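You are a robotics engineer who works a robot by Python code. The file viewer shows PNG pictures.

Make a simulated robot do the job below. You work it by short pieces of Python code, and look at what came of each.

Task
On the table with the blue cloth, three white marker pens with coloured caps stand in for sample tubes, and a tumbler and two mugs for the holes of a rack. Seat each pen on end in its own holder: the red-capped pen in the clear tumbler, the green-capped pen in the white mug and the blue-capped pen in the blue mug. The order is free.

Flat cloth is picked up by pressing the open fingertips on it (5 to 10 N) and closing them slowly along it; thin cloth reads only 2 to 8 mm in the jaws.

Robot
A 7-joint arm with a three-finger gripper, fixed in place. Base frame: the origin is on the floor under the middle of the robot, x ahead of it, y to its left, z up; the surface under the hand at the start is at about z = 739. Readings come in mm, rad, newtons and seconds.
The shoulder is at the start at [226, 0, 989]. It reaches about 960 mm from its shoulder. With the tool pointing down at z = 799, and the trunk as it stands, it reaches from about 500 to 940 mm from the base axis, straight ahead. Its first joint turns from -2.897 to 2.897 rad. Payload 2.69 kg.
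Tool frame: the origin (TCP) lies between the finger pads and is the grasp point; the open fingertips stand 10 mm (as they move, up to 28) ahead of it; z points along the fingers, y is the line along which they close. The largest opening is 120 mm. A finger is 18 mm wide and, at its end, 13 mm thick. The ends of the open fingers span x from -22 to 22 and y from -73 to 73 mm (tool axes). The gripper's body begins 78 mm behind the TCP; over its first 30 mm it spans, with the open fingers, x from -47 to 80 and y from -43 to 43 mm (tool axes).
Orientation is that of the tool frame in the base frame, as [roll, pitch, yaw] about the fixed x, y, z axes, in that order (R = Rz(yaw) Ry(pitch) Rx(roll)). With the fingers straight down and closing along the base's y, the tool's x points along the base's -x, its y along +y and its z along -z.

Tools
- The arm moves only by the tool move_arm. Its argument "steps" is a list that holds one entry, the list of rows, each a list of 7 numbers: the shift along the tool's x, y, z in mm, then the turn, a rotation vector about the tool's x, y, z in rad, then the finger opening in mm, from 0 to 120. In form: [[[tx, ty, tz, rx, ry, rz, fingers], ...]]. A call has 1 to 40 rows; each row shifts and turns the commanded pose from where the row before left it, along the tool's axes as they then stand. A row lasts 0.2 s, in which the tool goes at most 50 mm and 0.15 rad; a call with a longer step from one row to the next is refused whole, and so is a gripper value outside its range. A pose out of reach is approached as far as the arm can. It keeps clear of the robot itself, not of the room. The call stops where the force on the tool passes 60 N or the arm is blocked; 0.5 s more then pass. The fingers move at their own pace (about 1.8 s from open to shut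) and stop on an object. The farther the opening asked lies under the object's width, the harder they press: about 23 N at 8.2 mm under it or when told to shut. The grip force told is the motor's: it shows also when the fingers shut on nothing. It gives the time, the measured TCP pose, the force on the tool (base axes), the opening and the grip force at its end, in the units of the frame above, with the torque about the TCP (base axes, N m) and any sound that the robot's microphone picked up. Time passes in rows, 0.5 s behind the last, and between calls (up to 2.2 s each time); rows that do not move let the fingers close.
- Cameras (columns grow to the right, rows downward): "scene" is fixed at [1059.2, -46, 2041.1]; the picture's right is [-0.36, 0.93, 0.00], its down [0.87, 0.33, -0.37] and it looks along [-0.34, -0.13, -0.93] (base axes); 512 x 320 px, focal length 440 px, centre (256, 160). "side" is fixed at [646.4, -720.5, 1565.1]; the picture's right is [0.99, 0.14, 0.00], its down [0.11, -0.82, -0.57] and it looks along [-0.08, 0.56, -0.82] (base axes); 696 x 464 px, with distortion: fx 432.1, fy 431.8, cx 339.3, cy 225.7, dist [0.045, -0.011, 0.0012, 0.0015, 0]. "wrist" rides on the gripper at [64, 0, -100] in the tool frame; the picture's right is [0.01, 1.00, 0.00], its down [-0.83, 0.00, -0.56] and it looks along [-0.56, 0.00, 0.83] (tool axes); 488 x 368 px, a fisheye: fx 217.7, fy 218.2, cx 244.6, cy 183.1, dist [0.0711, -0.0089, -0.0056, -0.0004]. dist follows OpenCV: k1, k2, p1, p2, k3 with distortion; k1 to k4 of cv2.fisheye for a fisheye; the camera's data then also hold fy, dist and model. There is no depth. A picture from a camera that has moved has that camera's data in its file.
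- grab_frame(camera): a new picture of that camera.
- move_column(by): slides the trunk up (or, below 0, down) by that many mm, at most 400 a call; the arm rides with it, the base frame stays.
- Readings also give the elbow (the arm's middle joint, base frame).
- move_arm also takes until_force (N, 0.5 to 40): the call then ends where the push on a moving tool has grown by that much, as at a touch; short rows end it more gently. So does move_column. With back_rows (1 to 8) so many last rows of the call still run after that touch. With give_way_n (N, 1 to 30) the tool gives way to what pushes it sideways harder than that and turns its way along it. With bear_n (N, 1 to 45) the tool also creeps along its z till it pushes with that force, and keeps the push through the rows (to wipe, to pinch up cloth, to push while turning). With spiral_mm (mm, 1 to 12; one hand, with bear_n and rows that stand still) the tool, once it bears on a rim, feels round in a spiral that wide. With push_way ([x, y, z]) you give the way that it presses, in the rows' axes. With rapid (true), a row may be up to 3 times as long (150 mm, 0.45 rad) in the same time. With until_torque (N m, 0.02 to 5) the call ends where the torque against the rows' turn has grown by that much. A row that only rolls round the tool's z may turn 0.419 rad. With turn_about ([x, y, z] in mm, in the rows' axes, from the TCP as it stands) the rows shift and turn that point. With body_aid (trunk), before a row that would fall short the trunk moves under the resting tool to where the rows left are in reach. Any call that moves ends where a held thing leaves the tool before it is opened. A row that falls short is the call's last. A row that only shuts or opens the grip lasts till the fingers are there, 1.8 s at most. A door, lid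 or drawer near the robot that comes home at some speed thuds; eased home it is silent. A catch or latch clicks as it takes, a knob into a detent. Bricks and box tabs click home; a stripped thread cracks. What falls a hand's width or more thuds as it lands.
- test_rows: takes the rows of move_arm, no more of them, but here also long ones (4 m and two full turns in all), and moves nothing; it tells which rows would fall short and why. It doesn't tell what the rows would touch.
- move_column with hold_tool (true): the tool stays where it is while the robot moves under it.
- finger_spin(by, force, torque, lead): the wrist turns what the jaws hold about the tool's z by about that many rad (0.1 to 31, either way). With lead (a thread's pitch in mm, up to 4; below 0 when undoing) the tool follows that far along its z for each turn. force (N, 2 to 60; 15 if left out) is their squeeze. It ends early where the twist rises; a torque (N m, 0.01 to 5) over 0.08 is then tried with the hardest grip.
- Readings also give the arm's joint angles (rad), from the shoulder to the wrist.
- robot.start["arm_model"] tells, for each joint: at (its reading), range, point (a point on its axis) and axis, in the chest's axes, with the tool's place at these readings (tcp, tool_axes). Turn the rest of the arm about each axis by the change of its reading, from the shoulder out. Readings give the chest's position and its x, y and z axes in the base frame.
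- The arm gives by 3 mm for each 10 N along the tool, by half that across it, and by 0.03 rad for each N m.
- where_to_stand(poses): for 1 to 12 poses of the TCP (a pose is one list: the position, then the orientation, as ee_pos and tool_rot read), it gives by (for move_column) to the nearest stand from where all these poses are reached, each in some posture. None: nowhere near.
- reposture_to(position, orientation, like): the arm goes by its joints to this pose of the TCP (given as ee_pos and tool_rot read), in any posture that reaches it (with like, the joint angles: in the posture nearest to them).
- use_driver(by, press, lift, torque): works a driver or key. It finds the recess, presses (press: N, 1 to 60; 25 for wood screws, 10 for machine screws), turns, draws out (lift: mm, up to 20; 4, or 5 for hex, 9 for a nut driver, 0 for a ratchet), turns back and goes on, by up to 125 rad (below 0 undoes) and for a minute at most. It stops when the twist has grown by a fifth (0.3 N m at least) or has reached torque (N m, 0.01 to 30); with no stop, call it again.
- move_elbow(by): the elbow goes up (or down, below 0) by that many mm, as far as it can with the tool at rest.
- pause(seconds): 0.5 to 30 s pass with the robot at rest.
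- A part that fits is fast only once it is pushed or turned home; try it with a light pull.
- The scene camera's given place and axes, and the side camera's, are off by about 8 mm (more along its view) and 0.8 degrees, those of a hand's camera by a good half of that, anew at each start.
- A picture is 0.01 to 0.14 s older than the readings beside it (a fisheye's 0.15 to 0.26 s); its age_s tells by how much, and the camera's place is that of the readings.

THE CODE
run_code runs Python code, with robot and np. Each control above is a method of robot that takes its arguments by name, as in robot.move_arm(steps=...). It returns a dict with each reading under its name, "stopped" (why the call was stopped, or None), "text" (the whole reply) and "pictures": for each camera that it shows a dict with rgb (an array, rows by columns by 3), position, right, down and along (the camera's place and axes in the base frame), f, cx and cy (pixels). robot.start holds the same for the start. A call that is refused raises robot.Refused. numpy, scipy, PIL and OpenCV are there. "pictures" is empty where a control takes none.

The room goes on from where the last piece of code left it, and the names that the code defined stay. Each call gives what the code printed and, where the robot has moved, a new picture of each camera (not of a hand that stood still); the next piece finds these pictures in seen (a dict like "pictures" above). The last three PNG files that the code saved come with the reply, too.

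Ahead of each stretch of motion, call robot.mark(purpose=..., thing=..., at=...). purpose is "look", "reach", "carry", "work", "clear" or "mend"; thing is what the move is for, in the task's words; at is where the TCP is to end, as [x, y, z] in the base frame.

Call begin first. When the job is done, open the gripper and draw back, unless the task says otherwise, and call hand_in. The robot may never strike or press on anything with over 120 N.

Request:
begin()

```text
The code runs in /workdir/runs/start0.
time_s: 0.0
ee_pos: [273.0, -208.5, 973.3]
tool_rot: [-3.14, 0.0, 3.141]
force: [-0.1, -0.4, -0.2]
moment: [-0.01, 0.0, 0.0]
gripper_width: 119.9
grip_force: 0.1
joint angles: [0.03, 1.796, 0.799, 2.463, 0.808, 1.826, 0.454]
elbow: [568.7, -35.9, 1095.5]
trunk travel left (down, up): [-566.0, 47.0]
chest position: [126.4, -0.7, 988.3]
chest axes: [[1.0, 0.0002, 0.0], [-0.0002, 1.0, 0.0], [0.0, 0.0, 1.0]]
at 0 s; pictures: scene, wrist, side
```

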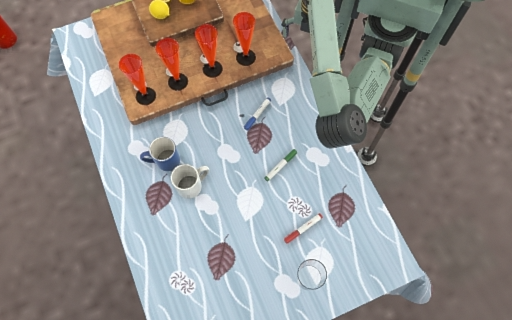

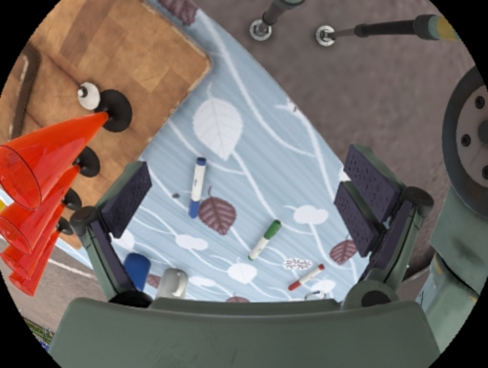

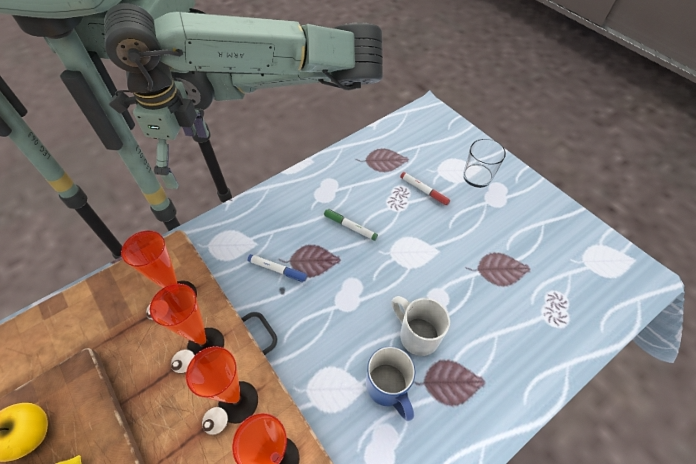

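```python
import cv2
from PIL import Image
s=robot.start
print({k:v for k,v in s.items() if k not in('pictures','text')})
for k,p in s['pictures'].items():
    print(k,{a:b for a,b in p.items() if a!='rgb'},p['rgb'].shape)
P0=s['pictures']
def crop(p,x0,y0,x1,y1,sc,name,grid=True):
    im=p['rgb'] if isinstance(p,dict) else p
    c=cv2.resize(np.ascontiguousarray(im[y0:y1,x0:x1]),None,fx=sc,fy=sc,interpolation=cv2.INTER_CUBIC)
    if grid:
        for x in range((x0+9)//10*10,x1,10):
            X=int((x-x0+.5)*sc); cv2.line(c,(X,0),(X,8),(255,255,0),1)
            if x%20==0: cv2.putText(c,str(x),(X-12,20),0,0.4,(0,0,0),1)
        for y in range((y0+9)//10*10,y1,10):
            Y=int((y-y0+.5)*sc); cv2.line(c,(0,Y),(8,Y),(255,255,0),1)
            if y%20==0: cv2.putText(c,str(y),(10,Y+4),0,0.4,(0,0,0),1)
    Image.fromarray(c).save(name)
crop(P0['side'],230,120,530,300,4,'a.png')
crop(P0['side'],340,270,480,430,6,'b.png')
crop(P0['scene'],120,80,350,300,5,'c.png')
```

```text
{'stopped': None, 'time_s': 0.0, 'ee_pos': [273.0, -208.5, 973.3], 'tool_rot': [-3.14, 0.0, 3.141], 'force': [-0.1, -0.4, -0.2], 'moment': [-0.01, 0.0, 0.0], 'gripper_width': 119.9, 'grip_force': 0.1, 'joint angles': [0.03, 1.796, 0.799, 2.463, 0.808, 1.826, 0.454], 'elbow': [568.7, -35.9, 1095.5], 'trunk travel left (down, up)': [-566.0, 47.0], 'chest position': [126.4, -0.7, 988.3], 'chest axes': [[1.0, 0.0002, 0.0], [-0.0002, 1.0, 0.0], [0.0, 0.0, 1.0]], 'arm_model': {'at': [0.03002, 1.79664, 0.79936, 2.46318, 0.80809, 1.82544, 0.45344], 'range': [[-2.86234, 2.86234], [-1.15192, 2.16421], [-2.56563, 2.56563], [0.03491, 2.56563], [-2.86234, 2.86234], [-2.00713, 2.00713], [-3.00197, 3.00197]], 'point': [[100.0, 0.0, 100.0], [100.0, 0.0, 0.0], [205.2, -3.2, 24.2], [444.4, -35.7, 104.6], [360.9,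 -104.7, 157.2], [148.0, -208.5, 218.9], [148.0, -208.6, 148.9]], 'axis': [[0.0, 0.0, -1.0], [-0.0301, -0.9995, 0.0], [0.9742, -0.0293, 0.2239], [0.1395, -0.7017, -0.6987], [-0.8699, -0.4239, 0.2521], [0.4384, -0.8988, 0.0013], [0.0004, -0.0013, -1.0]], 'slides': [False, False, False, False, False, False, False], 'tcp': [148.1, -208.8, -16.5], 'tool_axes': [[-1.0, -0.0003, -0.0004], [-0.0003, 1.0, -0.0013], [0.0004, -0.0013, -1.0]]}}
scene {'position': array([1059.2,  -46. , 2041.1]), 'right': array([-0.3564,  0.9343,  0.    ]), 'down': array([ 0.8693,  0.3316, -0.3666]), 'along': array([-0.3425, -0.1307, -0.9304]), 'f': 439.6, 'cx': 256.0, 'cy': 160.0, 'age_s': 0.021} (320, 512, 3)
wrist {'position': array([ 209.6, -208.5, 1073.9]), 'right': array([-4.3e-03,  1.0e+00, -6.0e-04]), 'down': array([0.8314, 0.004 , 0.5557]), 'along': array([ 0.5557,  0.0019, -0.8314]), 'f': 217.7, 'cx': 244.6, 'cy': 183.1, 'fy': 218.2, 'dist': array([ 0.0711, -0.0089, -0.0056, -0.0004]), 'model': 'fisheye', 'age_s': 0.18} (368, 488, 3)
side {'position': array([ 646.4, -720.5, 1565.1]), 'right': array([0.9905, 0.1372, 0.    ]), 'down': array([ 0.1129, -0.8152, -0.5681]), 'along': array([-0.0779,  0.5627, -0.823 ]), 'f': 432.1, 'cx': 339.3, 'cy': 225.7, 'fy': 431.8, 'dist': array([ 0.045 , -0.011 ,  0.0012,  0.0015,  0.    ]), 'model': 'radial', 'age_s': 0.022} (464, 696, 3)
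at 0 s; pictures: a.png, b.png, c.png
```

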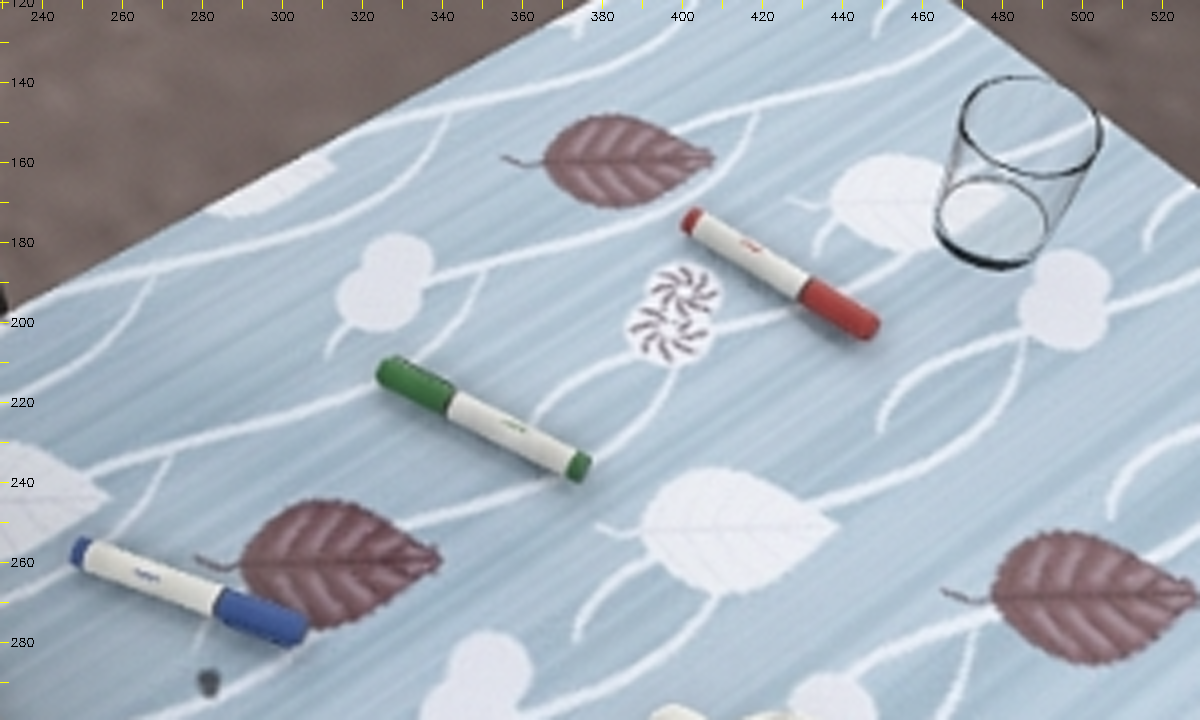

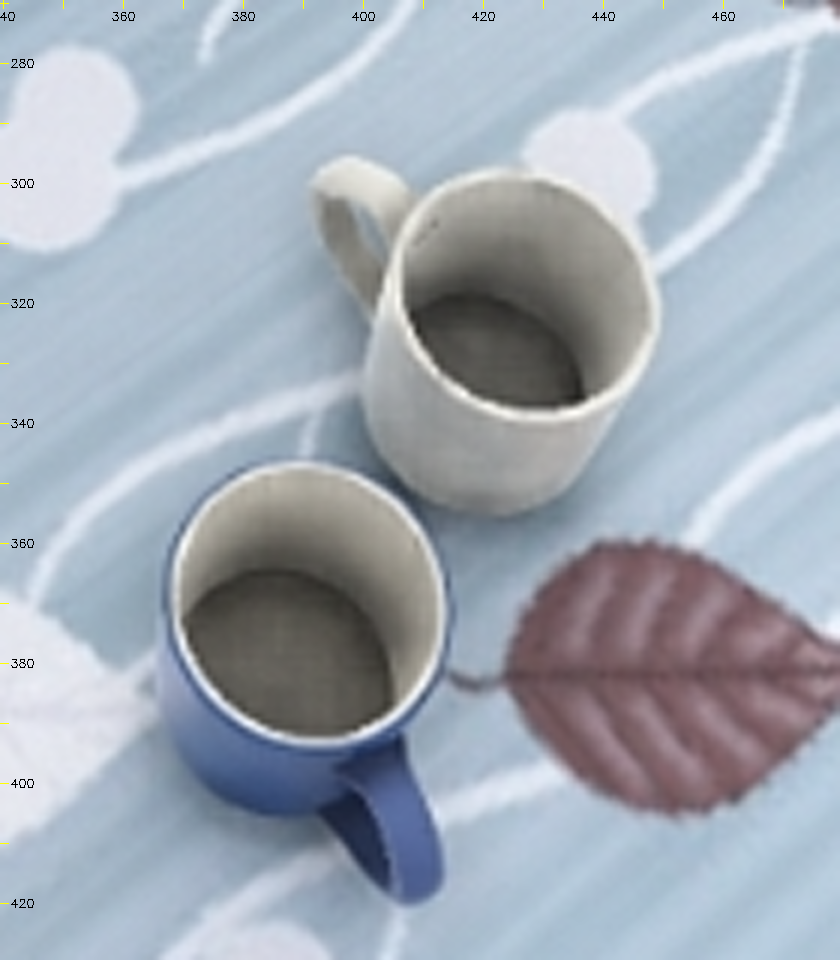

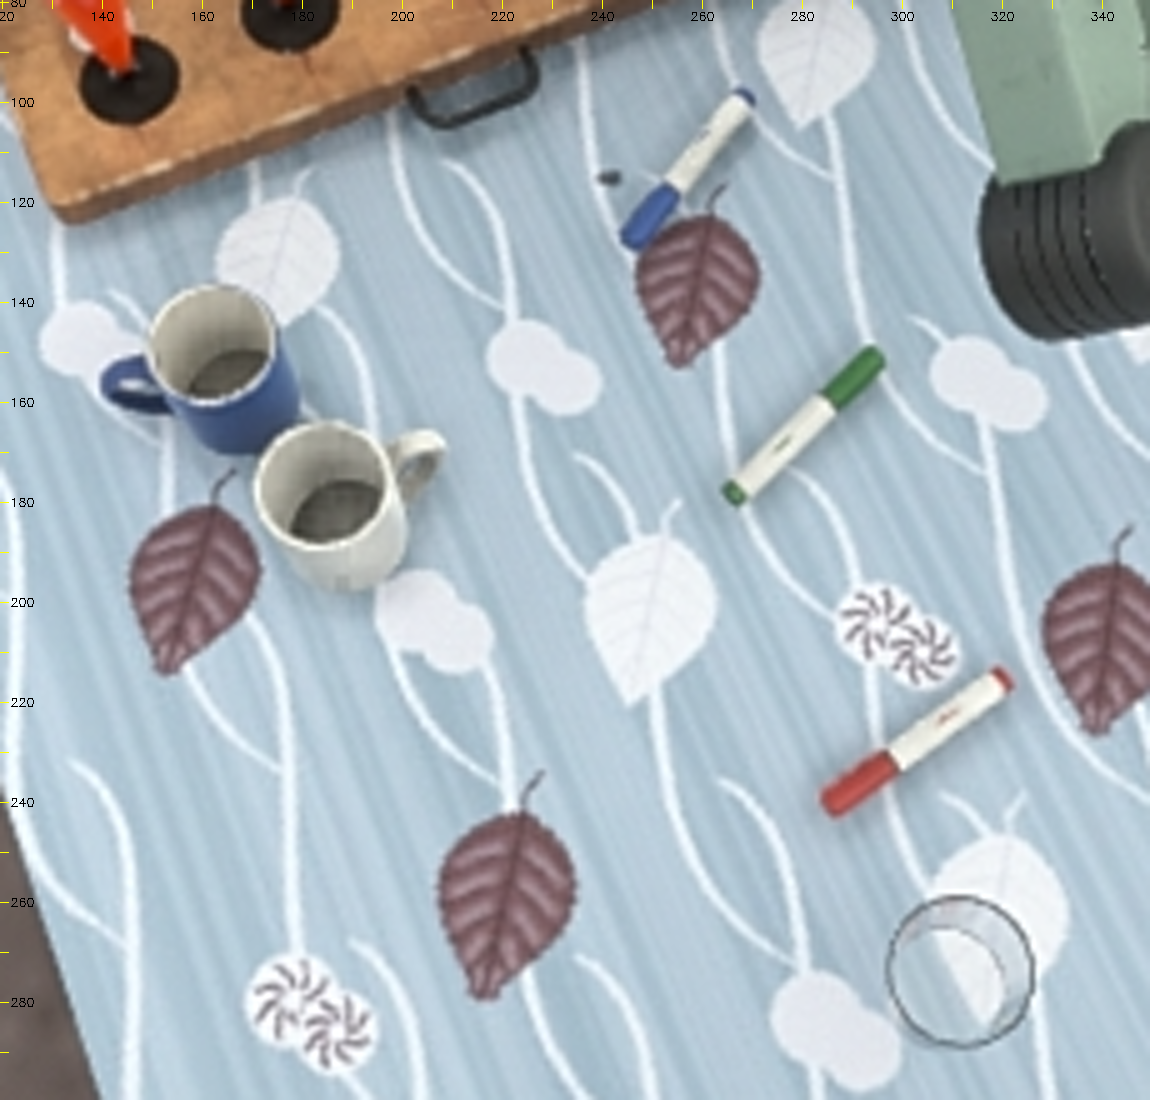

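```python
from scipy.spatial.transform import Rotation as Rot
from scipy.optimize import least_squares
np.set_printoptions(precision=1,suppress=True)
def K(p): return np.array([[p['f'],0,p['cx']],[0,p.get('fy',p['f']),p['cy']],[0,0,1.]])
def RC(p): return np.array([p['right'],p['down'],p['along']],float).T
def ray(p,uv):
    pt=np.array(uv,float).reshape(1,1,2)
    m=p.get('model')
    if m=='fisheye': n=cv2.fisheye.undistortPoints(pt,K(p),np.array(p['dist']))[0,0]
    elif m=='radial': n=cv2.undistortPoints(pt,K(p),np.array(p['dist']))[0,0]
    else: n=[(uv[0]-p['cx'])/p['f'],(uv[1]-p['cy'])/p['f']]
    d=RC(p)@np.array([n[0],n[1],1]); return d/np.linalg.norm(d)
def proj(p,X):
    X=np.atleast_2d(np.array(X,float)); c=(X-p['position'])@RC(p)
    m=p.get('model')
    if m=='fisheye':
        r=np.hypot(c[:,0],c[:,1]); th=np.arctan2(r,c[:,2]); k=p['dist']
        td=th*(1+k[0]*th**2+k[1]*th**4+k[2]*th**6+k[3]*th**8)
        return np.c_[p['cx']+p['f']*td*c[:,0]/r,p['cy']+p['fy']*td*c[:,1]/r]
    d=np.array(p['dist']) if m=='radial' else np.zeros(5)
    return cv2.projectPoints(c.reshape(-1,1,3),np.zeros(3),np.zeros(3),K(p),d)[0].reshape(-1,2)
def onz(p,uv,z):
    d=ray(p,uv); o=np.array(p['position']); return o+d*(z-o[2])/d[2]
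def tri(obs):
    A=np.zeros((3,3));b=np.zeros(3)
    for p,uv in obs:
        d=ray(p,uv);M=np.eye(3)-np.outer(d,d);A+=M;b+=M@p['position']
    X=np.linalg.solve(A,b)
    return X,[proj(p,X)[0]-uv for p,uv in obs]
def U(x0,y0,sc): return lambda X,Y:(x0+(X+.5)/sc-.5,y0+(Y+.5)/sc-.5)
A=U(230,120,4);B=U(340,270,6);C=U(120,80,5)
pts={'blue_tail':(A(73,549),C(748,92)),'blue_cap':(A(306,634),C(626,247)),
'green_cap':(A(379,368),C(880,353)),'green_tail':(A(589,471),C(728,499)),
'red_tail':(A(685,217),C(1009,676)),'red_cap':(A(877,331),C(825,807)),
'leaf1tip':(A(442,557),C(680,366)),'leaf1stem':(A(196,558),C(724,185)),
'leaf2tip':(A(715,158),C(1097,735)),'leaf2stem':(A(502,157),C(1131,527)),
'wleaf_tip':(A(838,526),C(632,707)),'leaf3stem':(B(450,673),C(236,469)),
'spot':(A(208,682),C(609,177)),
'wmug_rim':(B(525,295),C(324,486)),'bmug_rim':(B(308,604),C(212,345)),'tumb_rim':(A(1031,126),C(960,972)),'tumb_bot':(A(991,224),C(944,985))}
for k,(a,c) in pts.items():
    X,e=tri([(P0['side'],a),(P0['scene'],c)])
    print(k,X,e,onz(P0['side'],a,739),onz(P0['scene'],c,739))
crop(P0['wrist'],110,130,370,310,5,'a.png')
crop(P0['side'],0,0,400,260,3,'b.png')
crop(P0['scene'],240,0,460,180,5,'c.png')
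```

```text
blue_tail [ 372.5 -267.5  750.9] [array([-4.2, -2.7]), array([-1.8,  2.7])] [ 379.6 -266.3  739. ] [ 354.1 -267.4  739. ]
blue_cap [ 508.6 -302.4  753.5] [array([-4.3, -2.9]), array([-2.2,  2.6])] [ 516.5 -300.6  739. ] [ 491.  -302.1  739. ]
green_cap [ 519.8 -124.4  753.1] [array([-3.7, -2.5]), array([-2.1,  2.6])] [ 527.5 -120.3  739. ] [ 502.9 -122.1  739. ]
green_tail [ 647.3 -181.2  756.5] [array([-4.2, -2.9]), array([-2.5,  2.7])] [ 657.4 -176.   739. ] [ 630.6 -178.8  739. ]
red_tail [690.7  15.5 755. ] [array([-3.4, -2.3]), array([-2.3,  2.5])] [700.5  23.5 739. ] [676.1  20.2 739. ]
red_cap [805.7 -62.3 760.1] [array([-4.1, -2.6]), array([-2.8,  2.7])] [819.7 -51.9 739. ] [791.1 -57.5 739. ]
leaf1tip [ 572.  -241.7  747. ] [array([-4.4, -3.1]), array([-2.5,  2.8])] [ 582.2 -243.5  739. ] [ 557.2 -239.   739. ]
leaf1stem [ 438.9 -259.8  743.5] [array([-4. , -2.6]), array([-1.9,  2.6])] [ 448.  -262.7  739. ] [ 425.6 -258.   739. ]
leaf2tip [705.9  75.1 748.7] [array([-3.8, -2.5]), array([-2.6,  2.9])] [716.7  76.9 739. ] [691.9  80.7 739. ]
leaf2stem [571.6  58.1 747. ] [array([-3.2, -2.2]), array([-2. ,  2.5])] [579.9  59.1 739. ] [558.4  62.2 739. ]
wleaf_tip [ 787.  -191.   745.2] [array([-4.3, -2.9]), array([-2.8,  2.5])] [ 797.6 -193.3  739. ] [ 775.5 -186.6  739. ]
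leaf3stem [ 739.  -478.8  752. ] [array([-7.1, -5.9]), array([-4.2,  2.9])] [ 753.8 -483.6  739. ] [ 722.2 -474.9  739. ]
spot [ 461.4 -332.9  745. ] [array([-4.3, -2.9]), array([-2.1,  2.6])] [ 470.6 -335.4  739. ] [ 447.2 -331.4  739. ]
wmug_rim [ 749.4 -395.1  839.3] [array([-5.3, -3.9]), array([-3.1,  2.4])] [ 774.4 -357.   739. ] [ 712.8 -418.5  739. ]
bmug_rim [ 692.1 -493.7  839.2] [array([-5.5, -4.4]), array([-3. ,  2.3])] [ 709.3 -469.1  739. ] [ 650.8 -525.4  739. ]
tumb_rim [878.1  35.6 839.1] [array([-3.7, -2.2]), array([-2.7,  2.6])] [919.2 132.8 739. ] [853.3  47.3 739. ]
tumb_bot [876.1  34.6 755.8] [array([-3.9, -2.4]), array([-2.9,  2.7])] [890.3  43.4 739. ] [863.6  40.9 739. ]
at 0 s; pictures: a.png, b.png, c.png
```

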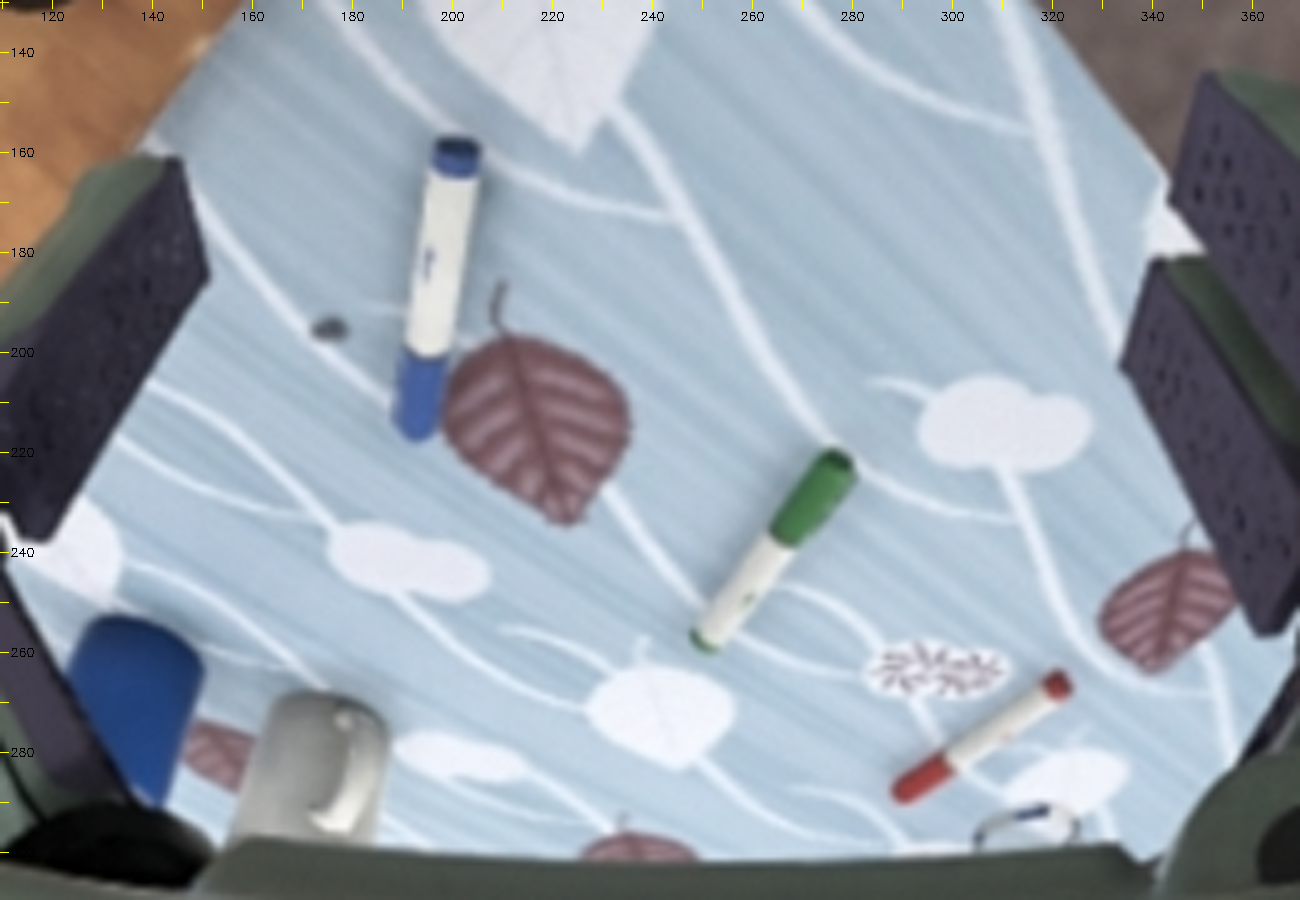

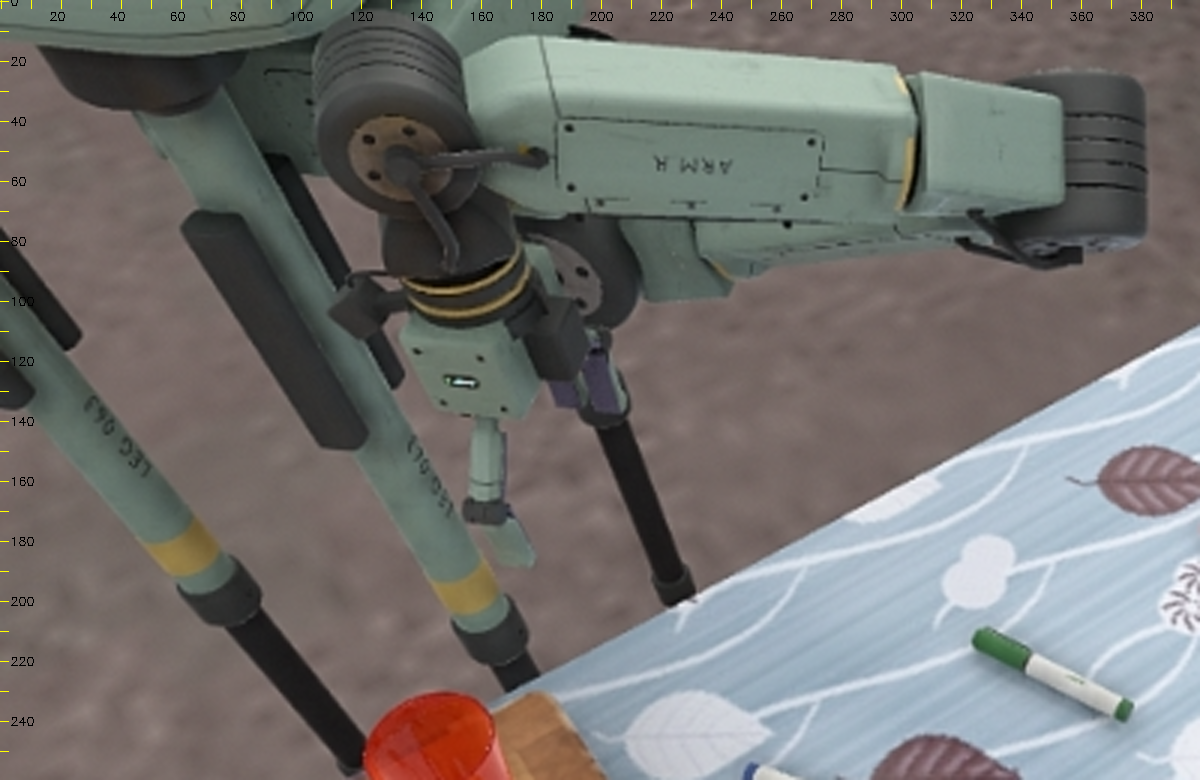

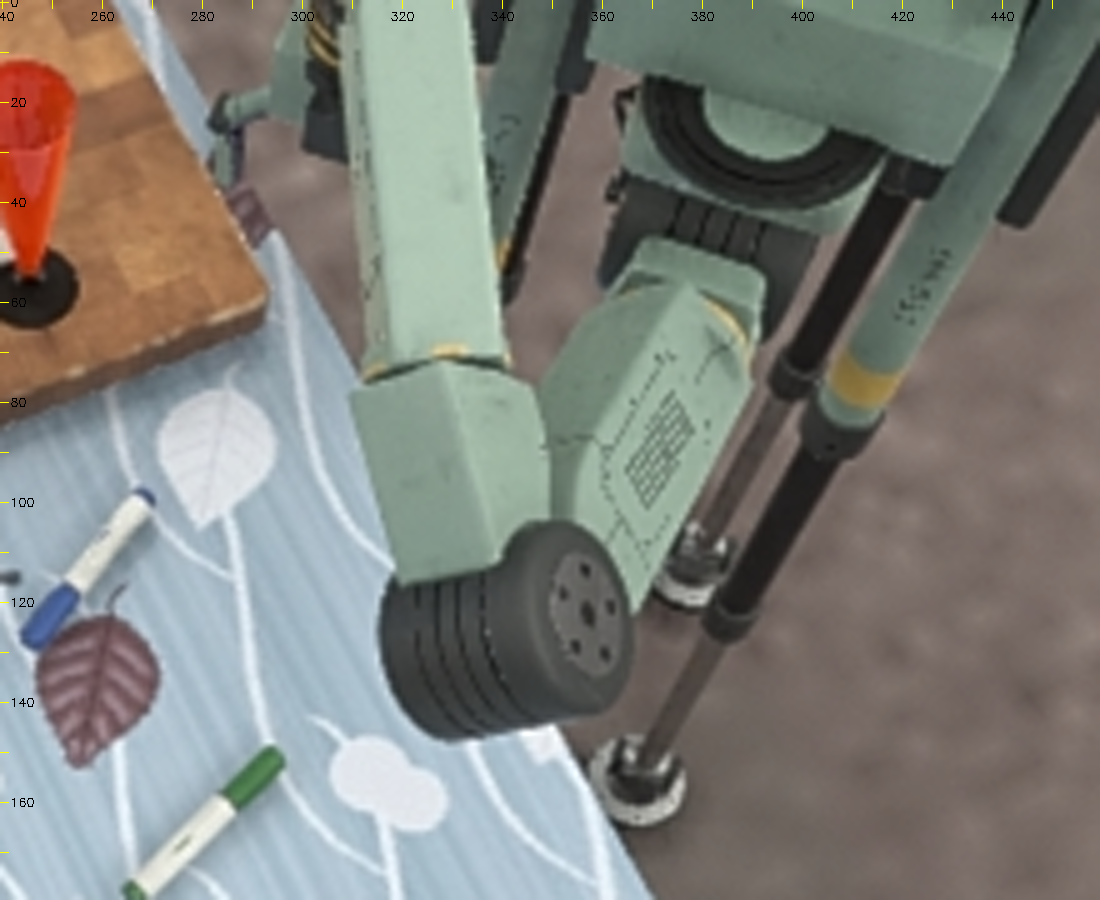

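```python
def ortho(p,z=739,x0=200,x1=1100,y0=-750,y1=250,res=1.5):
    xs=np.arange(x0,x1,res);ys=np.arange(y0,y1,res)
    YY,XX=np.meshgrid(ys,xs)
    uv=proj(p,np.c_[XX.ravel(),YY.ravel(),np.full(XX.size,z)]).astype(np.float32)
    return cv2.remap(np.ascontiguousarray(p['rgb']),uv[:,0].reshape(XX.shape),uv[:,1].reshape(XX.shape),cv2.INTER_CUBIC)
for n,k in zip('abc',['scene','side','wrist']):
    Image.fromarray(ortho(P0[k],res=1.0)).save(n+'.png')
print(proj(P0['side'],[P0['wrist']['position'],[273,-208.5-66,963],[273,-208.5+60,963]]))
```

```text
[[121.6 113.1]
 [166.5 190.1]
 [189.9 140.5]]
at 0 s; pictures: a.png, b.png, c.png
```

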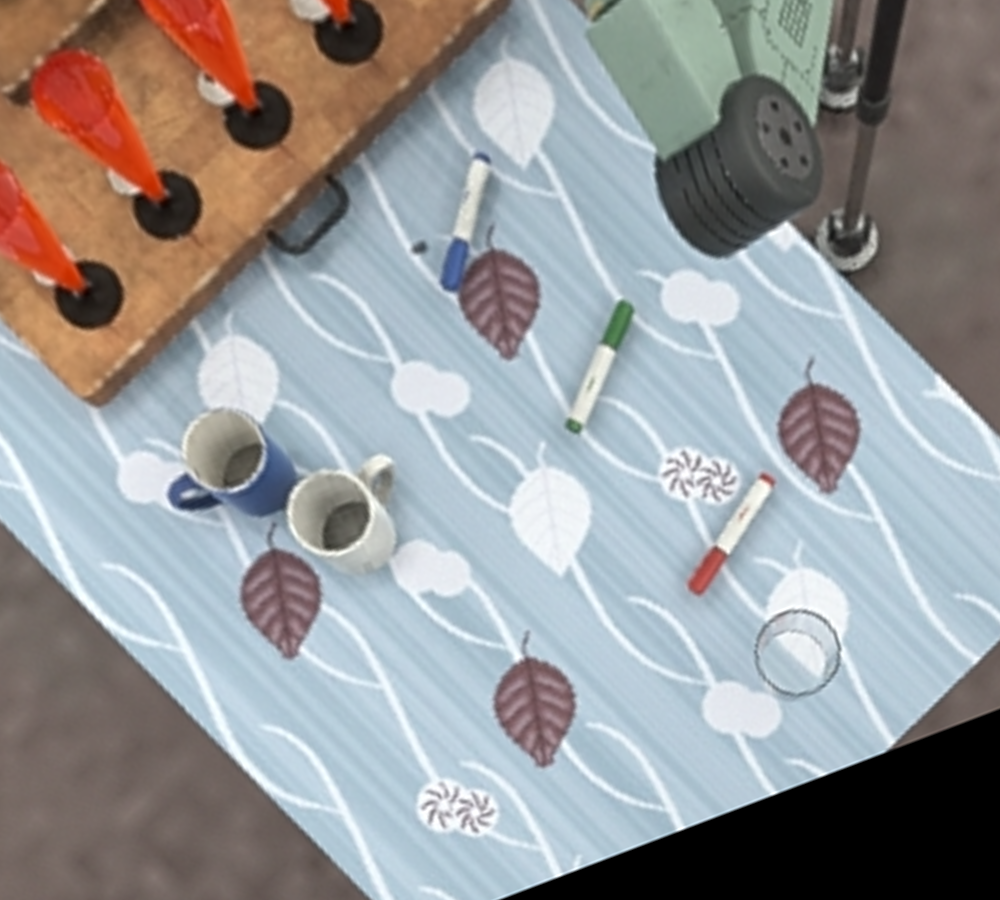

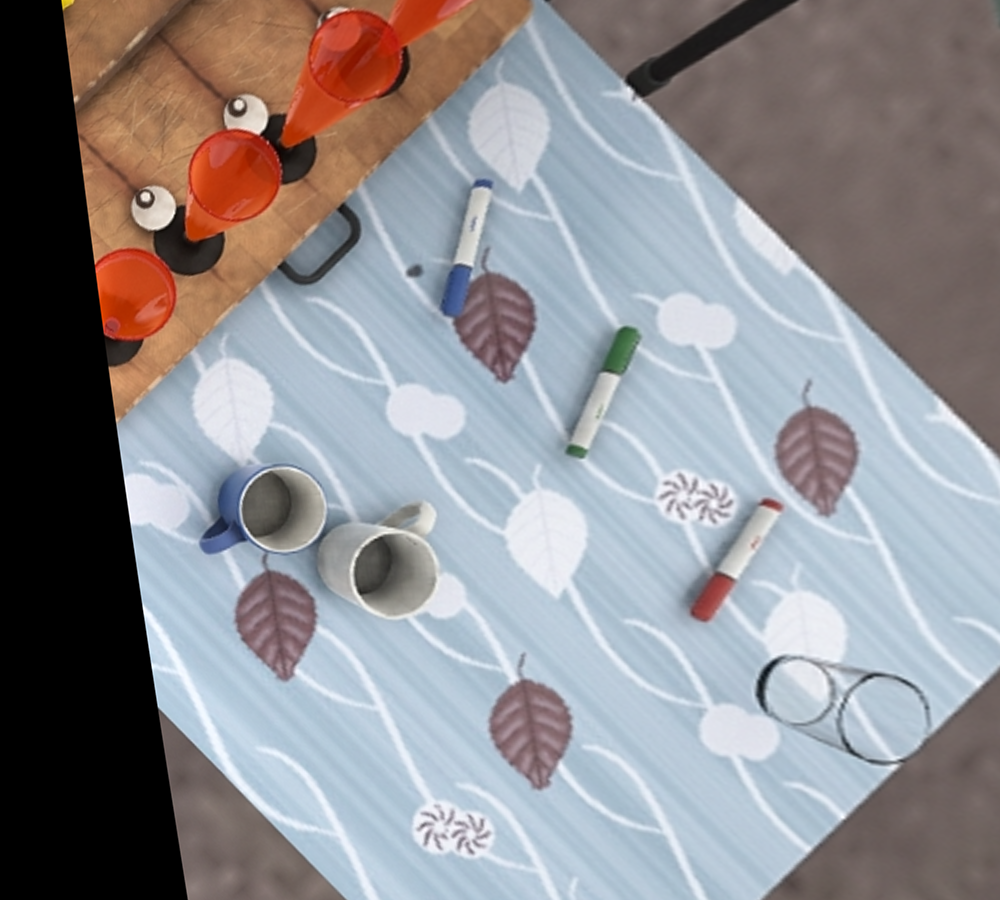

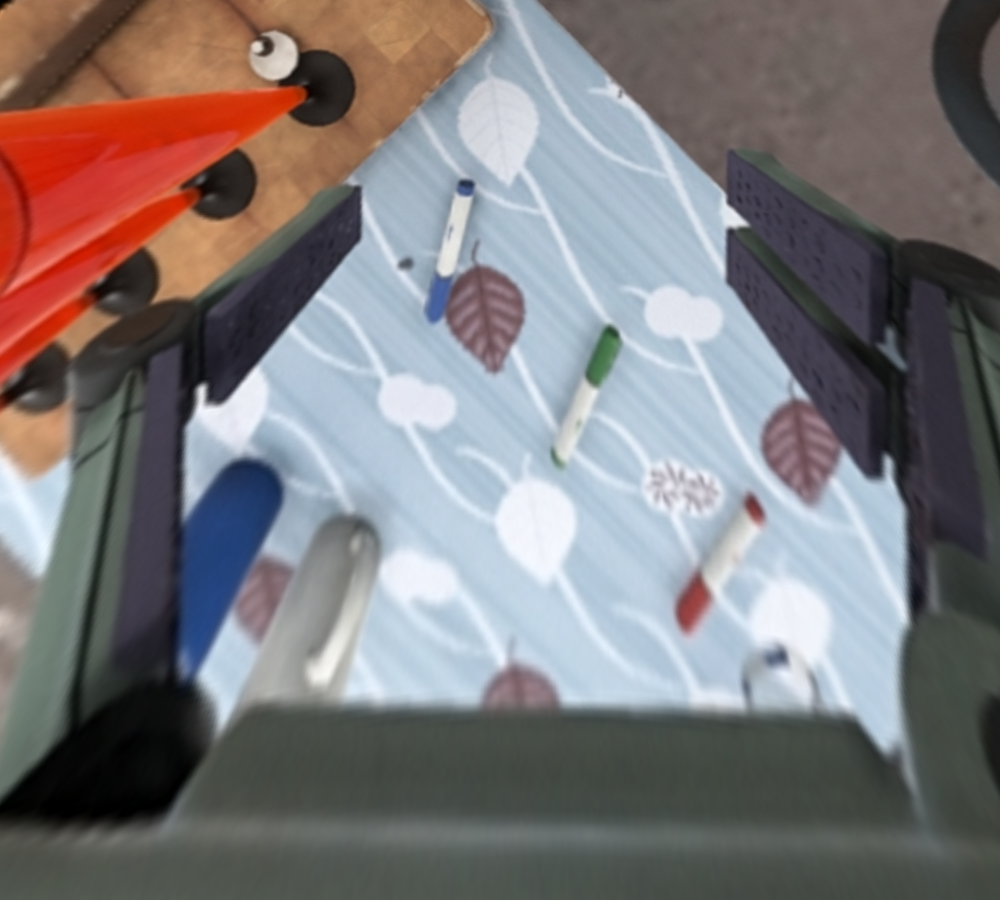

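```python
# features picked in side ortho (col=y+750,row=x-200)
F=[(520,185),(500,80),(550,215),(682,178),(415,271),(503,375),(665,305),(700,345),(715,378),(395,385),(450,425),(470,463),(540,485),(510,535),(558,592),(610,425),(680,495),(712,503),(808,395),(825,508),(875,540),(797,585),(630,625),(720,708),(522,670),(540,782),(450,828),(285,672),(375,707),(325,825),(660,828),(228,360),(315,300),(590,748),(535,305)]
FW=np.array([[200+r,-750+c,739.] for c,r in F])
ref_uv=proj(P0['side'],FW)
def patch(p,X,h,res=1.0):
    o=ortho(p,X[2],X[0]-h,X[0]+h+.5*res,X[1]-h,X[1]+h+.5*res,res).astype(np.float32)
    return cv2.GaussianBlur(o[:,:,0],(0,0),1.2)
def match(pref,p,X,h=22,sr=32,off=(0,0,0)):
    t=patch(pref,X,h); X2=X+np.array(off); s=patch(p,X2,h+sr)
    r=cv2.matchTemplate(s,t,cv2.TM_CCOEFF_NORMED); _,mx,_,(c,rw)=cv2.minMaxLoc(r)
    if c in(0,r.shape[1]-1) or rw in (0,r.shape[0]-1): return None,0,None
    sub=lambda a,b,c_:0.5*(a-c_)/(a-2*b+c_)
    d=np.array([rw+sub(*r[rw-1:rw+2,c])-sr,c+sub(*r[rw,c-1:c+2])-sr,0])
    return proj(p,X2+d)[0],mx,d+off
OBS=[] # (camname, picture, feature, uv)
for i,X in enumerate(FW):
    OBS.append(('side',P0['side'],i,ref_uv[i]))
    out=[]
    for k,off in(('scene',(-22,4,0)),('wrist',(-8,-10,0))):
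        uv,mx,d=match(P0['side'],P0[k],X,sr=14,off=off)
        out+= [round(mx,2),d]
        if mx>0.85: OBS.append((k,P0[k],i,uv))
    print(i,out)
CI={'scene':0,'side':1,'wrist':2}
def corr(p,v):
    q=dict(p); R=RC(p); u,_,vt=np.linalg.svd(R); R=u@vt
    R2=R@Rot.from_rotvec(v[3:]).as_matrix()
    q['position']=np.array(p['position'])+R@v[:3]; q['right'],q['down'],q['along']=R2.T; return q
EXTRA=[] # (cam,pic,X known,uv,sigma)
ZP=[739,2.0]
def BA():
    global CV,ZT,FX
    n=len(FW)
    groups={}
    for k,p,i,uv in OBS: groups.setdefault(id(p),[k,p,[],[]]); groups[id(p)][2].append(i); groups[id(p)][3].append(uv)
    wl=[g for g in groups if groups[g][0]=='wrist']
    def res(x):
        cv=x[:18].reshape(3,6); z=x[18]; X=np.c_[x[19:19+2*n].reshape(n,2),np.full(n,z)]; w=x[19+2*n:].reshape(-1,6)
        r=[]
        for g,(k,p,ii,uv) in groups.items():
            v=cv[CI[k]]+(w[wl.index(g)] if k=='wrist' else 0)
            r.append(((proj(corr(p,v),X[ii])-np.array(uv))/0.3).ravel())
        for k,p,Xk,uv,sg in EXTRA: r.append((proj(corr(p,cv[CI[k]]),Xk)[0]-uv)/sg)
        sg=np.array([5,5,9,.009,.009,.009])
        r+= [cv[0]/sg,cv[1]/sg,cv[2]/(sg*.55),[(z-ZP[0])/ZP[1]],(w/np.array([.5,.5,.5,.002,.002,.002])).ravel()]
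        return np.concatenate(r)
    x0=np.r_[np.zeros(18),739,FW[:,:2].ravel(),np.zeros(6*len(wl))]
    o=least_squares(res,x0,loss='soft_l1',f_scale=2.5,x_scale='jac')
    CV=o.x[:18].reshape(3,6);ZT=o.x[18];FX=np.c_[o.x[19:19+2*n].reshape(n,2),np.full(n,ZT)]
    sd=np.sqrt(np.diag(np.linalg.inv(o.jac.T@o.jac)))
    print('rms',np.sqrt(np.mean(o.fun**2)),'max',np.abs(o.fun).max(),'z',ZT,sd[18],'sd pt',sd[19:23])
    for k in CI: print(k,CV[CI[k],:3],np.degrees(CV[CI[k],3:]).round(2).tolist())
BA()
cam=lambda k,P:corr(P[k],CV[CI[k]])
for k,(a,c) in pts.items():
    X,e=tri([(cam('side',P0),a),(cam('scene',P0),c)]); print(k,X,e)
crop(P0['wrist'],60,130,200,280,7,'a.png');crop(P0['wrist'],310,130,450,280,7,'b.png')
```

```text
0 [0.99, array([-23.3,   4.9,   0. ]), 0.99, array([ -6.1, -11.1,   0. ])]
1 [0.96, array([-24.9,   5.1,   0. ]), 0.98, array([ -5.3, -11. ,   0. ])]
2 [0.99, array([-22.9,   4.8,   0. ]), 0.99, array([ -6.1, -11.1,   0. ])]
3 [0.06, array([-30.7,  17.3,   0. ]), 0.99, array([ -4.2, -14.8,   0. ])]
4 [0.99, array([-23.3,   5.3,   0. ]), 0.99, array([-7.6, -8.9,  0. ])]
5 [0.99, array([-23. ,   4.4,   0. ]), 0.98, array([ -8.8, -10.3,   0. ])]
6 [1.0, array([-23. ,   3.9,   0. ]), 1.0, array([ -7.1, -12.6,   0. ])]
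7 [1.0, array([-23. ,   3.3,   0. ]), 0.99, array([ -7.4, -13. ,   0. ])]
8 [1.0, array([-23.2,   3.2,   0. ]), 0.99, array([ -7.3, -13. ,   0. ])]
9 [1.0, array([-22.7,   4.9,   0. ]), 0.99, array([-9.4, -8. ,  0. ])]
10 [1.0, array([-22.6,   4.9,   0. ]), 0.99, array([-10.2,  -8.9,   0. ])]
11 [0.99, array([-22.2,   5.2,   0. ]), 0.93, array([-9.8, -8.1,  0. ])]
12 [1.0, array([-22.4,   4.5,   0. ]), 0.98, array([-10.5, -11.2,   0. ])]
13 [1.0, array([-22.1,   4.6,   0. ]), 0.99, array([-11.8,  -9.4,   0. ])]
14 [1.0, array([-22.2,   4. ,   0. ]), 0.97, array([-12.5, -10.5,   0. ])]
15 [0.83, array([-26.7,  -3.2,   0. ]), 0.82, array([ -8.6, -10.6,   0. ])]
16 [0.96, array([-22.4,   3.4,   0. ]), 0.83, array([-10., -13.,   0.])]
17 [0.96, array([-22.5,   3.1,   0. ]), 0.81, array([ -9.8, -13.4,   0. ])]
18 [0.99, array([-22.4,   2.6,   0. ]), 0, None]
19 [1.0, array([-22.8,   2. ,   0. ]), 0.97, array([-10.3, -15.3,   0. ])]
20 [0.99, array([-22.2,   1.9,   0. ]), 0.95, array([-10. , -16.1,   0. ])]
21 [1.0, array([-22.6,   2.1,   0. ]), 0.97, array([-12. , -15.5,   0. ])]
22 [0.99, array([-22.1,   4.1,   0. ]), 0.79, array([-11.9,  -9.1,   0. ])]
23 [1.0, array([-22.5,   2.9,   0. ]), 0, None]
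24 [1.0, array([-21.9,   4.2,   0. ]), 0.96, array([-15.8,  -9.9,   0. ])]
25 [0.99, array([-22.1,   3.8,   0. ]), 0.52, array([  1.7, -18.8,   0. ])]
26 [0.97, array([-21.8,   4.3,   0. ]), 0, None]
27 [0.99, array([-21.8,   5. ,   0. ]), 0, None]
28 [0.99, array([-21.5,   5.1,   0. ]), 0, None]
29 [0.99, array([-23.1,   3.4,   0. ]), 0, None]
30 [0.99, array([-23.1,   2.4,   0. ]), 0, None]
31 [0.99, array([-22.7,   5.6,   0. ]), 0, None]
32 [0.89, array([-22.1,   7. ,   0. ]), 0, None]
33 [0.99, array([-22. ,   3.6,   0. ]), 0.25, array([-6. , -4.9,  0. ])]
34 [0.99, array([-23.4,   4.4,   0. ]), 0.99, array([ -7.8, -11. ,   0. ])]
rms 0.3481434273903227 max 1.4904077419110233 z 739.2153754800257 1.8169297507072322 sd pt [2.8 2.5 2.9 2.6]
scene [-3.   4.5  2.8] [-0.22, -0.72, -0.12]
side [-3.7  0.9 -1.2] [-0.45, -0.19, -0.14]
wrist [ 0.9 -0.1 -1.5] [-0.21, -0.16, -0.2]
blue_tail [ 377.9 -282.1  747.7] [array([0., 0.]), array([ 0., -0.])]
blue_cap [ 513.1 -315.6  748.3] [array([-0., -0.]), array([-0.,  0.])]
green_cap [ 523.4 -137.7  746.6] [array([0.1, 0. ]), array([ 0., -0.])]
green_tail [ 651. -193.  749.] [array([-0.2, -0.2]), array([-0.1,  0.1])]
red_tail [693.4   4.2 745.9] [array([0.1, 0.1]), array([ 0.1, -0.1])]
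red_cap [809.3 -72.4 750.7] [array([-0.3, -0.2]), array([-0.2,  0.2])]
leaf1tip [ 576.1 -254.4  740.4] [array([-0.4, -0.3]), array([-0.2,  0.2])]
leaf1stem [ 443.7 -273.8  739.1] [array([0.1, 0.1]), array([ 0.1, -0.1])]
leaf2tip [708.4  64.1 738.9] [array([-0.4, -0.3]), array([-0.3,  0.3])]
leaf2stem [574.1  45.4 738.4] [array([0.1, 0.1]), array([ 0.1, -0.1])]
wleaf_tip [ 791.2 -201.5  736.2] [array([-0.2, -0.1]), array([-0.1,  0.1])]
leaf3stem [ 744.5 -490.5  742.4] [array([-2.2, -1.8]), array([-1.3,  0.9])]
spot [ 466.4 -346.5  740.7] [array([0., 0.]), array([ 0., -0.])]
wmug_rim [ 754.3 -405.6  831.6] [array([-0.3, -0.2]), array([-0.2,  0.1])]
bmug_rim [ 697.2 -505.   831.8] [array([-0.2, -0.2]), array([-0.1,  0.1])]
tumb_rim [881.1  26.9 829.4] [array([0., 0.]), array([ 0., -0.])]
tumb_bot [879.4  25.5 745.4] [array([-0.3, -0.2]), array([-0.2,  0.2])]
at 0 s; pictures: a.png, b.png
```

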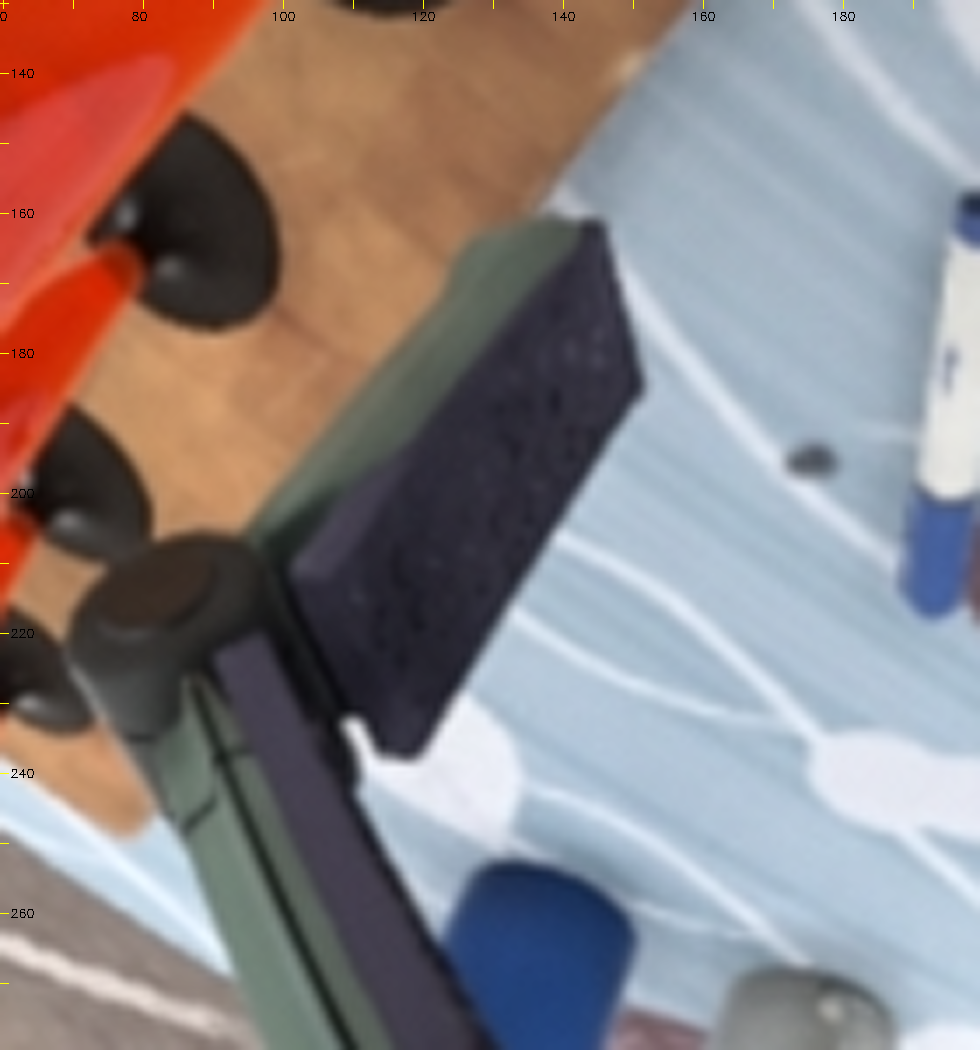

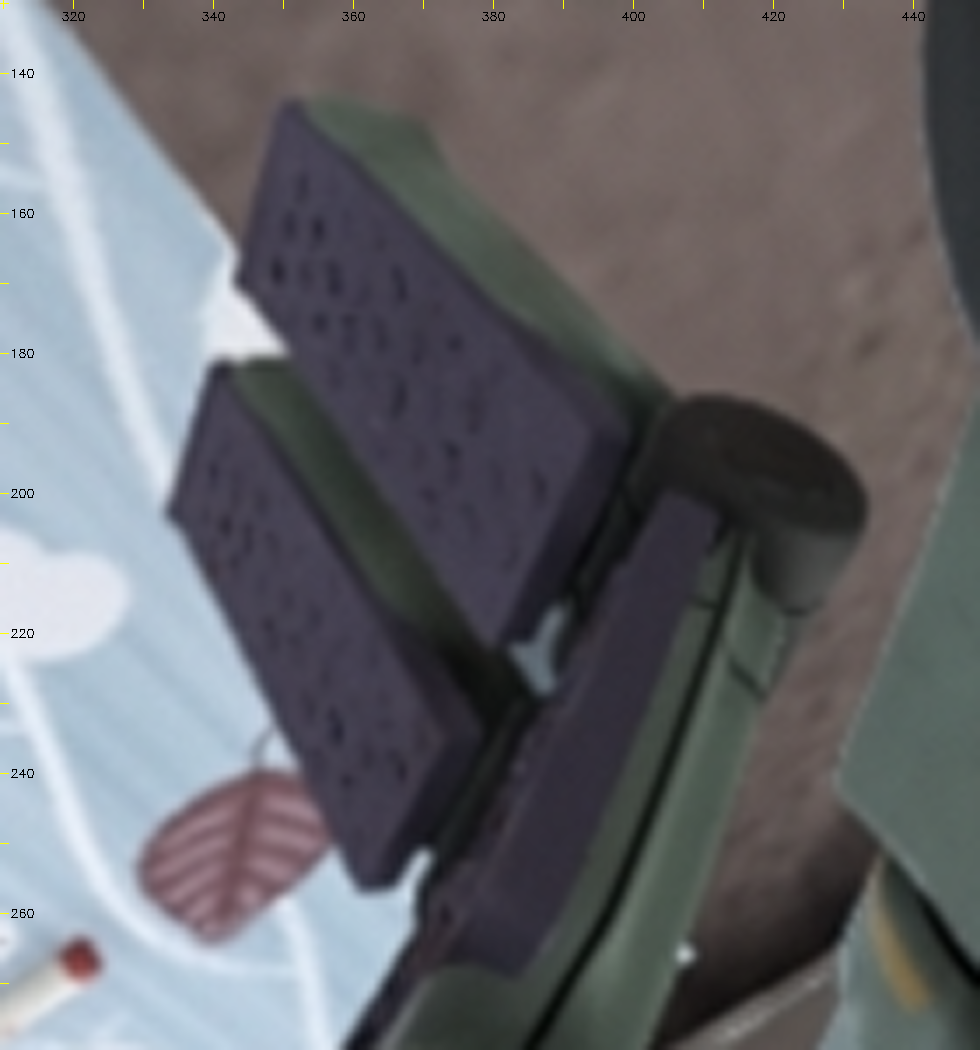

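```python
def pose(r): return np.array(r['ee_pos'],float),Rot.from_euler('xyz',r['tool_rot']).as_matrix()
def intool(p,r):
    t,R=pose(r); q=dict(p); q['position']=R.T@(p['position']-t)
    for k in('right','down','along'): q[k]=R.T@p[k]
    return q
def onplane(p,uv,ax,v):
    d=ray(p,uv);o=p['position'];return o+d*(v-o[ax])/d[ax]
A7=U(60,130,7);B7=U(310,130,7)
tips=[(A7(604,220),(9,-60,10)),(A7(646,393),(-9,-60,10)),(B7(284,100),(22,60,10)),(B7(234,283),(4,60,10)),(B7(213,363),(-4,60,10)),(B7(165,515),(-22,60,10))]
for w in (P0['wrist'],cam('wrist',P0)):
  wt=intool(w,s); print(wt['position'])
  for uv,X in tips: print(X,onplane(wt,uv,1,X[1]),onplane(wt,uv,2,10),proj(wt,X)[0]-uv)
for uv,y in[(A7(420,757),-60),(A7(335,572),-60),(B7(360,888),60),(B7(595,428),60)]: print('pad base',onplane(wt,uv,1,y))
sd_,sc_=cam('side',P0),cam('scene',P0)
for a,c in[((144,247),(243.5,20)),((174,303),(206,33)),((211,371),(168,47)),((260,441),(131,63))]: print('flute top',tri([(sd_,a),(sc_,c)]))
print('tray handle',tri([(sd_,(275,341)),(sc_,(207,104))]))
def circ(c,r,n=60):
    t=np.linspace(0,2*np.pi,n);return np.c_[c[0]+r*np.cos(t),c[1]+r*np.sin(t),np.full(n,c[2])]
def overlay(p,x0,y0,x1,y1,sc,name,curves):
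    crop(p,x0,y0,x1,y1,sc,name); im=np.array(Image.open(name))
    for cv in curves:
        for u in proj(p,cv):
            cv2.circle(im,(int(round((u[0]-x0+.5)*sc-.5)),int(round((u[1]-y0+.5)*sc-.5))),1,(255,0,0),-1)
    Image.fromarray(im).save(name)
WM=np.array([754.3,-405.6,831.6]);BM=np.array([697.2,-505,831.8]);TU=np.array([880.5,26.4,829.4])
dz=lambda c,z:np.array([c[0],c[1],z])
cur=[circ(WM,37),circ(BM,38),circ(TU,38),circ(dz(WM,746),33),circ(dz(BM,746),36),circ(dz(TU,746),33)]
overlay(sd_,340,270,480,430,6,'a.png',cur);overlay(sc_,130,120,220,210,10,'b.png',cur);overlay(sd_,440,120,530,200,10,'c.png',cur)
```

```text
[  63.4   -0.2 -100.6]
(9, -60, 10) [  4.8 -60.   10.9] [  5.3 -59.5  10. ] [-2.1 -5.5]
(-9, -60, 10) [-13.2 -60.   10.5] [-12.8 -59.7  10. ] [-1.7 -4.9]
(22, 60, 10) [18.4 60.   7. ] [17.2 61.7 10. ] [-0.8 -7.8]
(4, 60, 10) [ 0.9 60.   7.6] [-0.5 61.3 10. ] [-0.2 -6.4]
(-4, 60, 10) [-7.3 60.   7.5] [-9.  61.4 10. ] [-0.2 -6.6]
(-22, 60, 10) [-25.3  60.    8.2] [-26.7  61.   10. ] [ 0.3 -5.5]
[  64.3    0.7 -101.8]
(9, -60, 10) [  4.7 -60.   10.1] [  4.8 -60.   10. ] [-1.5 -6.2]
(-9, -60, 10) [-13.4 -60.    9.6] [-13.6 -60.2  10. ] [-1.3 -5.9]
(22, 60, 10) [19.4 60.   5.1] [17.3 62.7 10. ] [-2.4 -7.7]
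(4, 60, 10) [ 1.9 60.   5.6] [-0.6 62.4 10. ] [-1.8 -6.6]
(-4, 60, 10) [-6.2 60.   5.4] [-9.2 62.6 10. ] [-1.7 -6.9]
(-22, 60, 10) [-23.9  60.    6. ] [-27.2  62.2  10. ] [-1.2 -6. ]
pad base [-11.1 -60.  -38.2]
pad base [  5.7 -60.  -37.9]
pad base [-21.1  60.  -40.7]
pad base [ 20.3  60.  -41.2]
flute top (array([ 278.7, -405.9,  969.7]), [array([-1.1, -0.5]), array([-0.2,  0.6])])
flute top (array([ 360.4, -492.1,  968.9]), [array([-1. , -0.5]), array([-0.3,  0.5])])
flute top (array([ 442.7, -578.5,  964. ]), [array([-1.5, -1. ]), array([-0.5,  0.7])])
flute top (array([ 531.2, -652.9,  967.4]), [array([-1.2, -0.9]), array([-0.4,  0.4])])
tray handle (array([ 481. , -461.7,  764.1]), [array([-0.4, -0.2]), array([-0.2,  0.2])])
at 0 s; pictures: a.png, b.png, c.png
```

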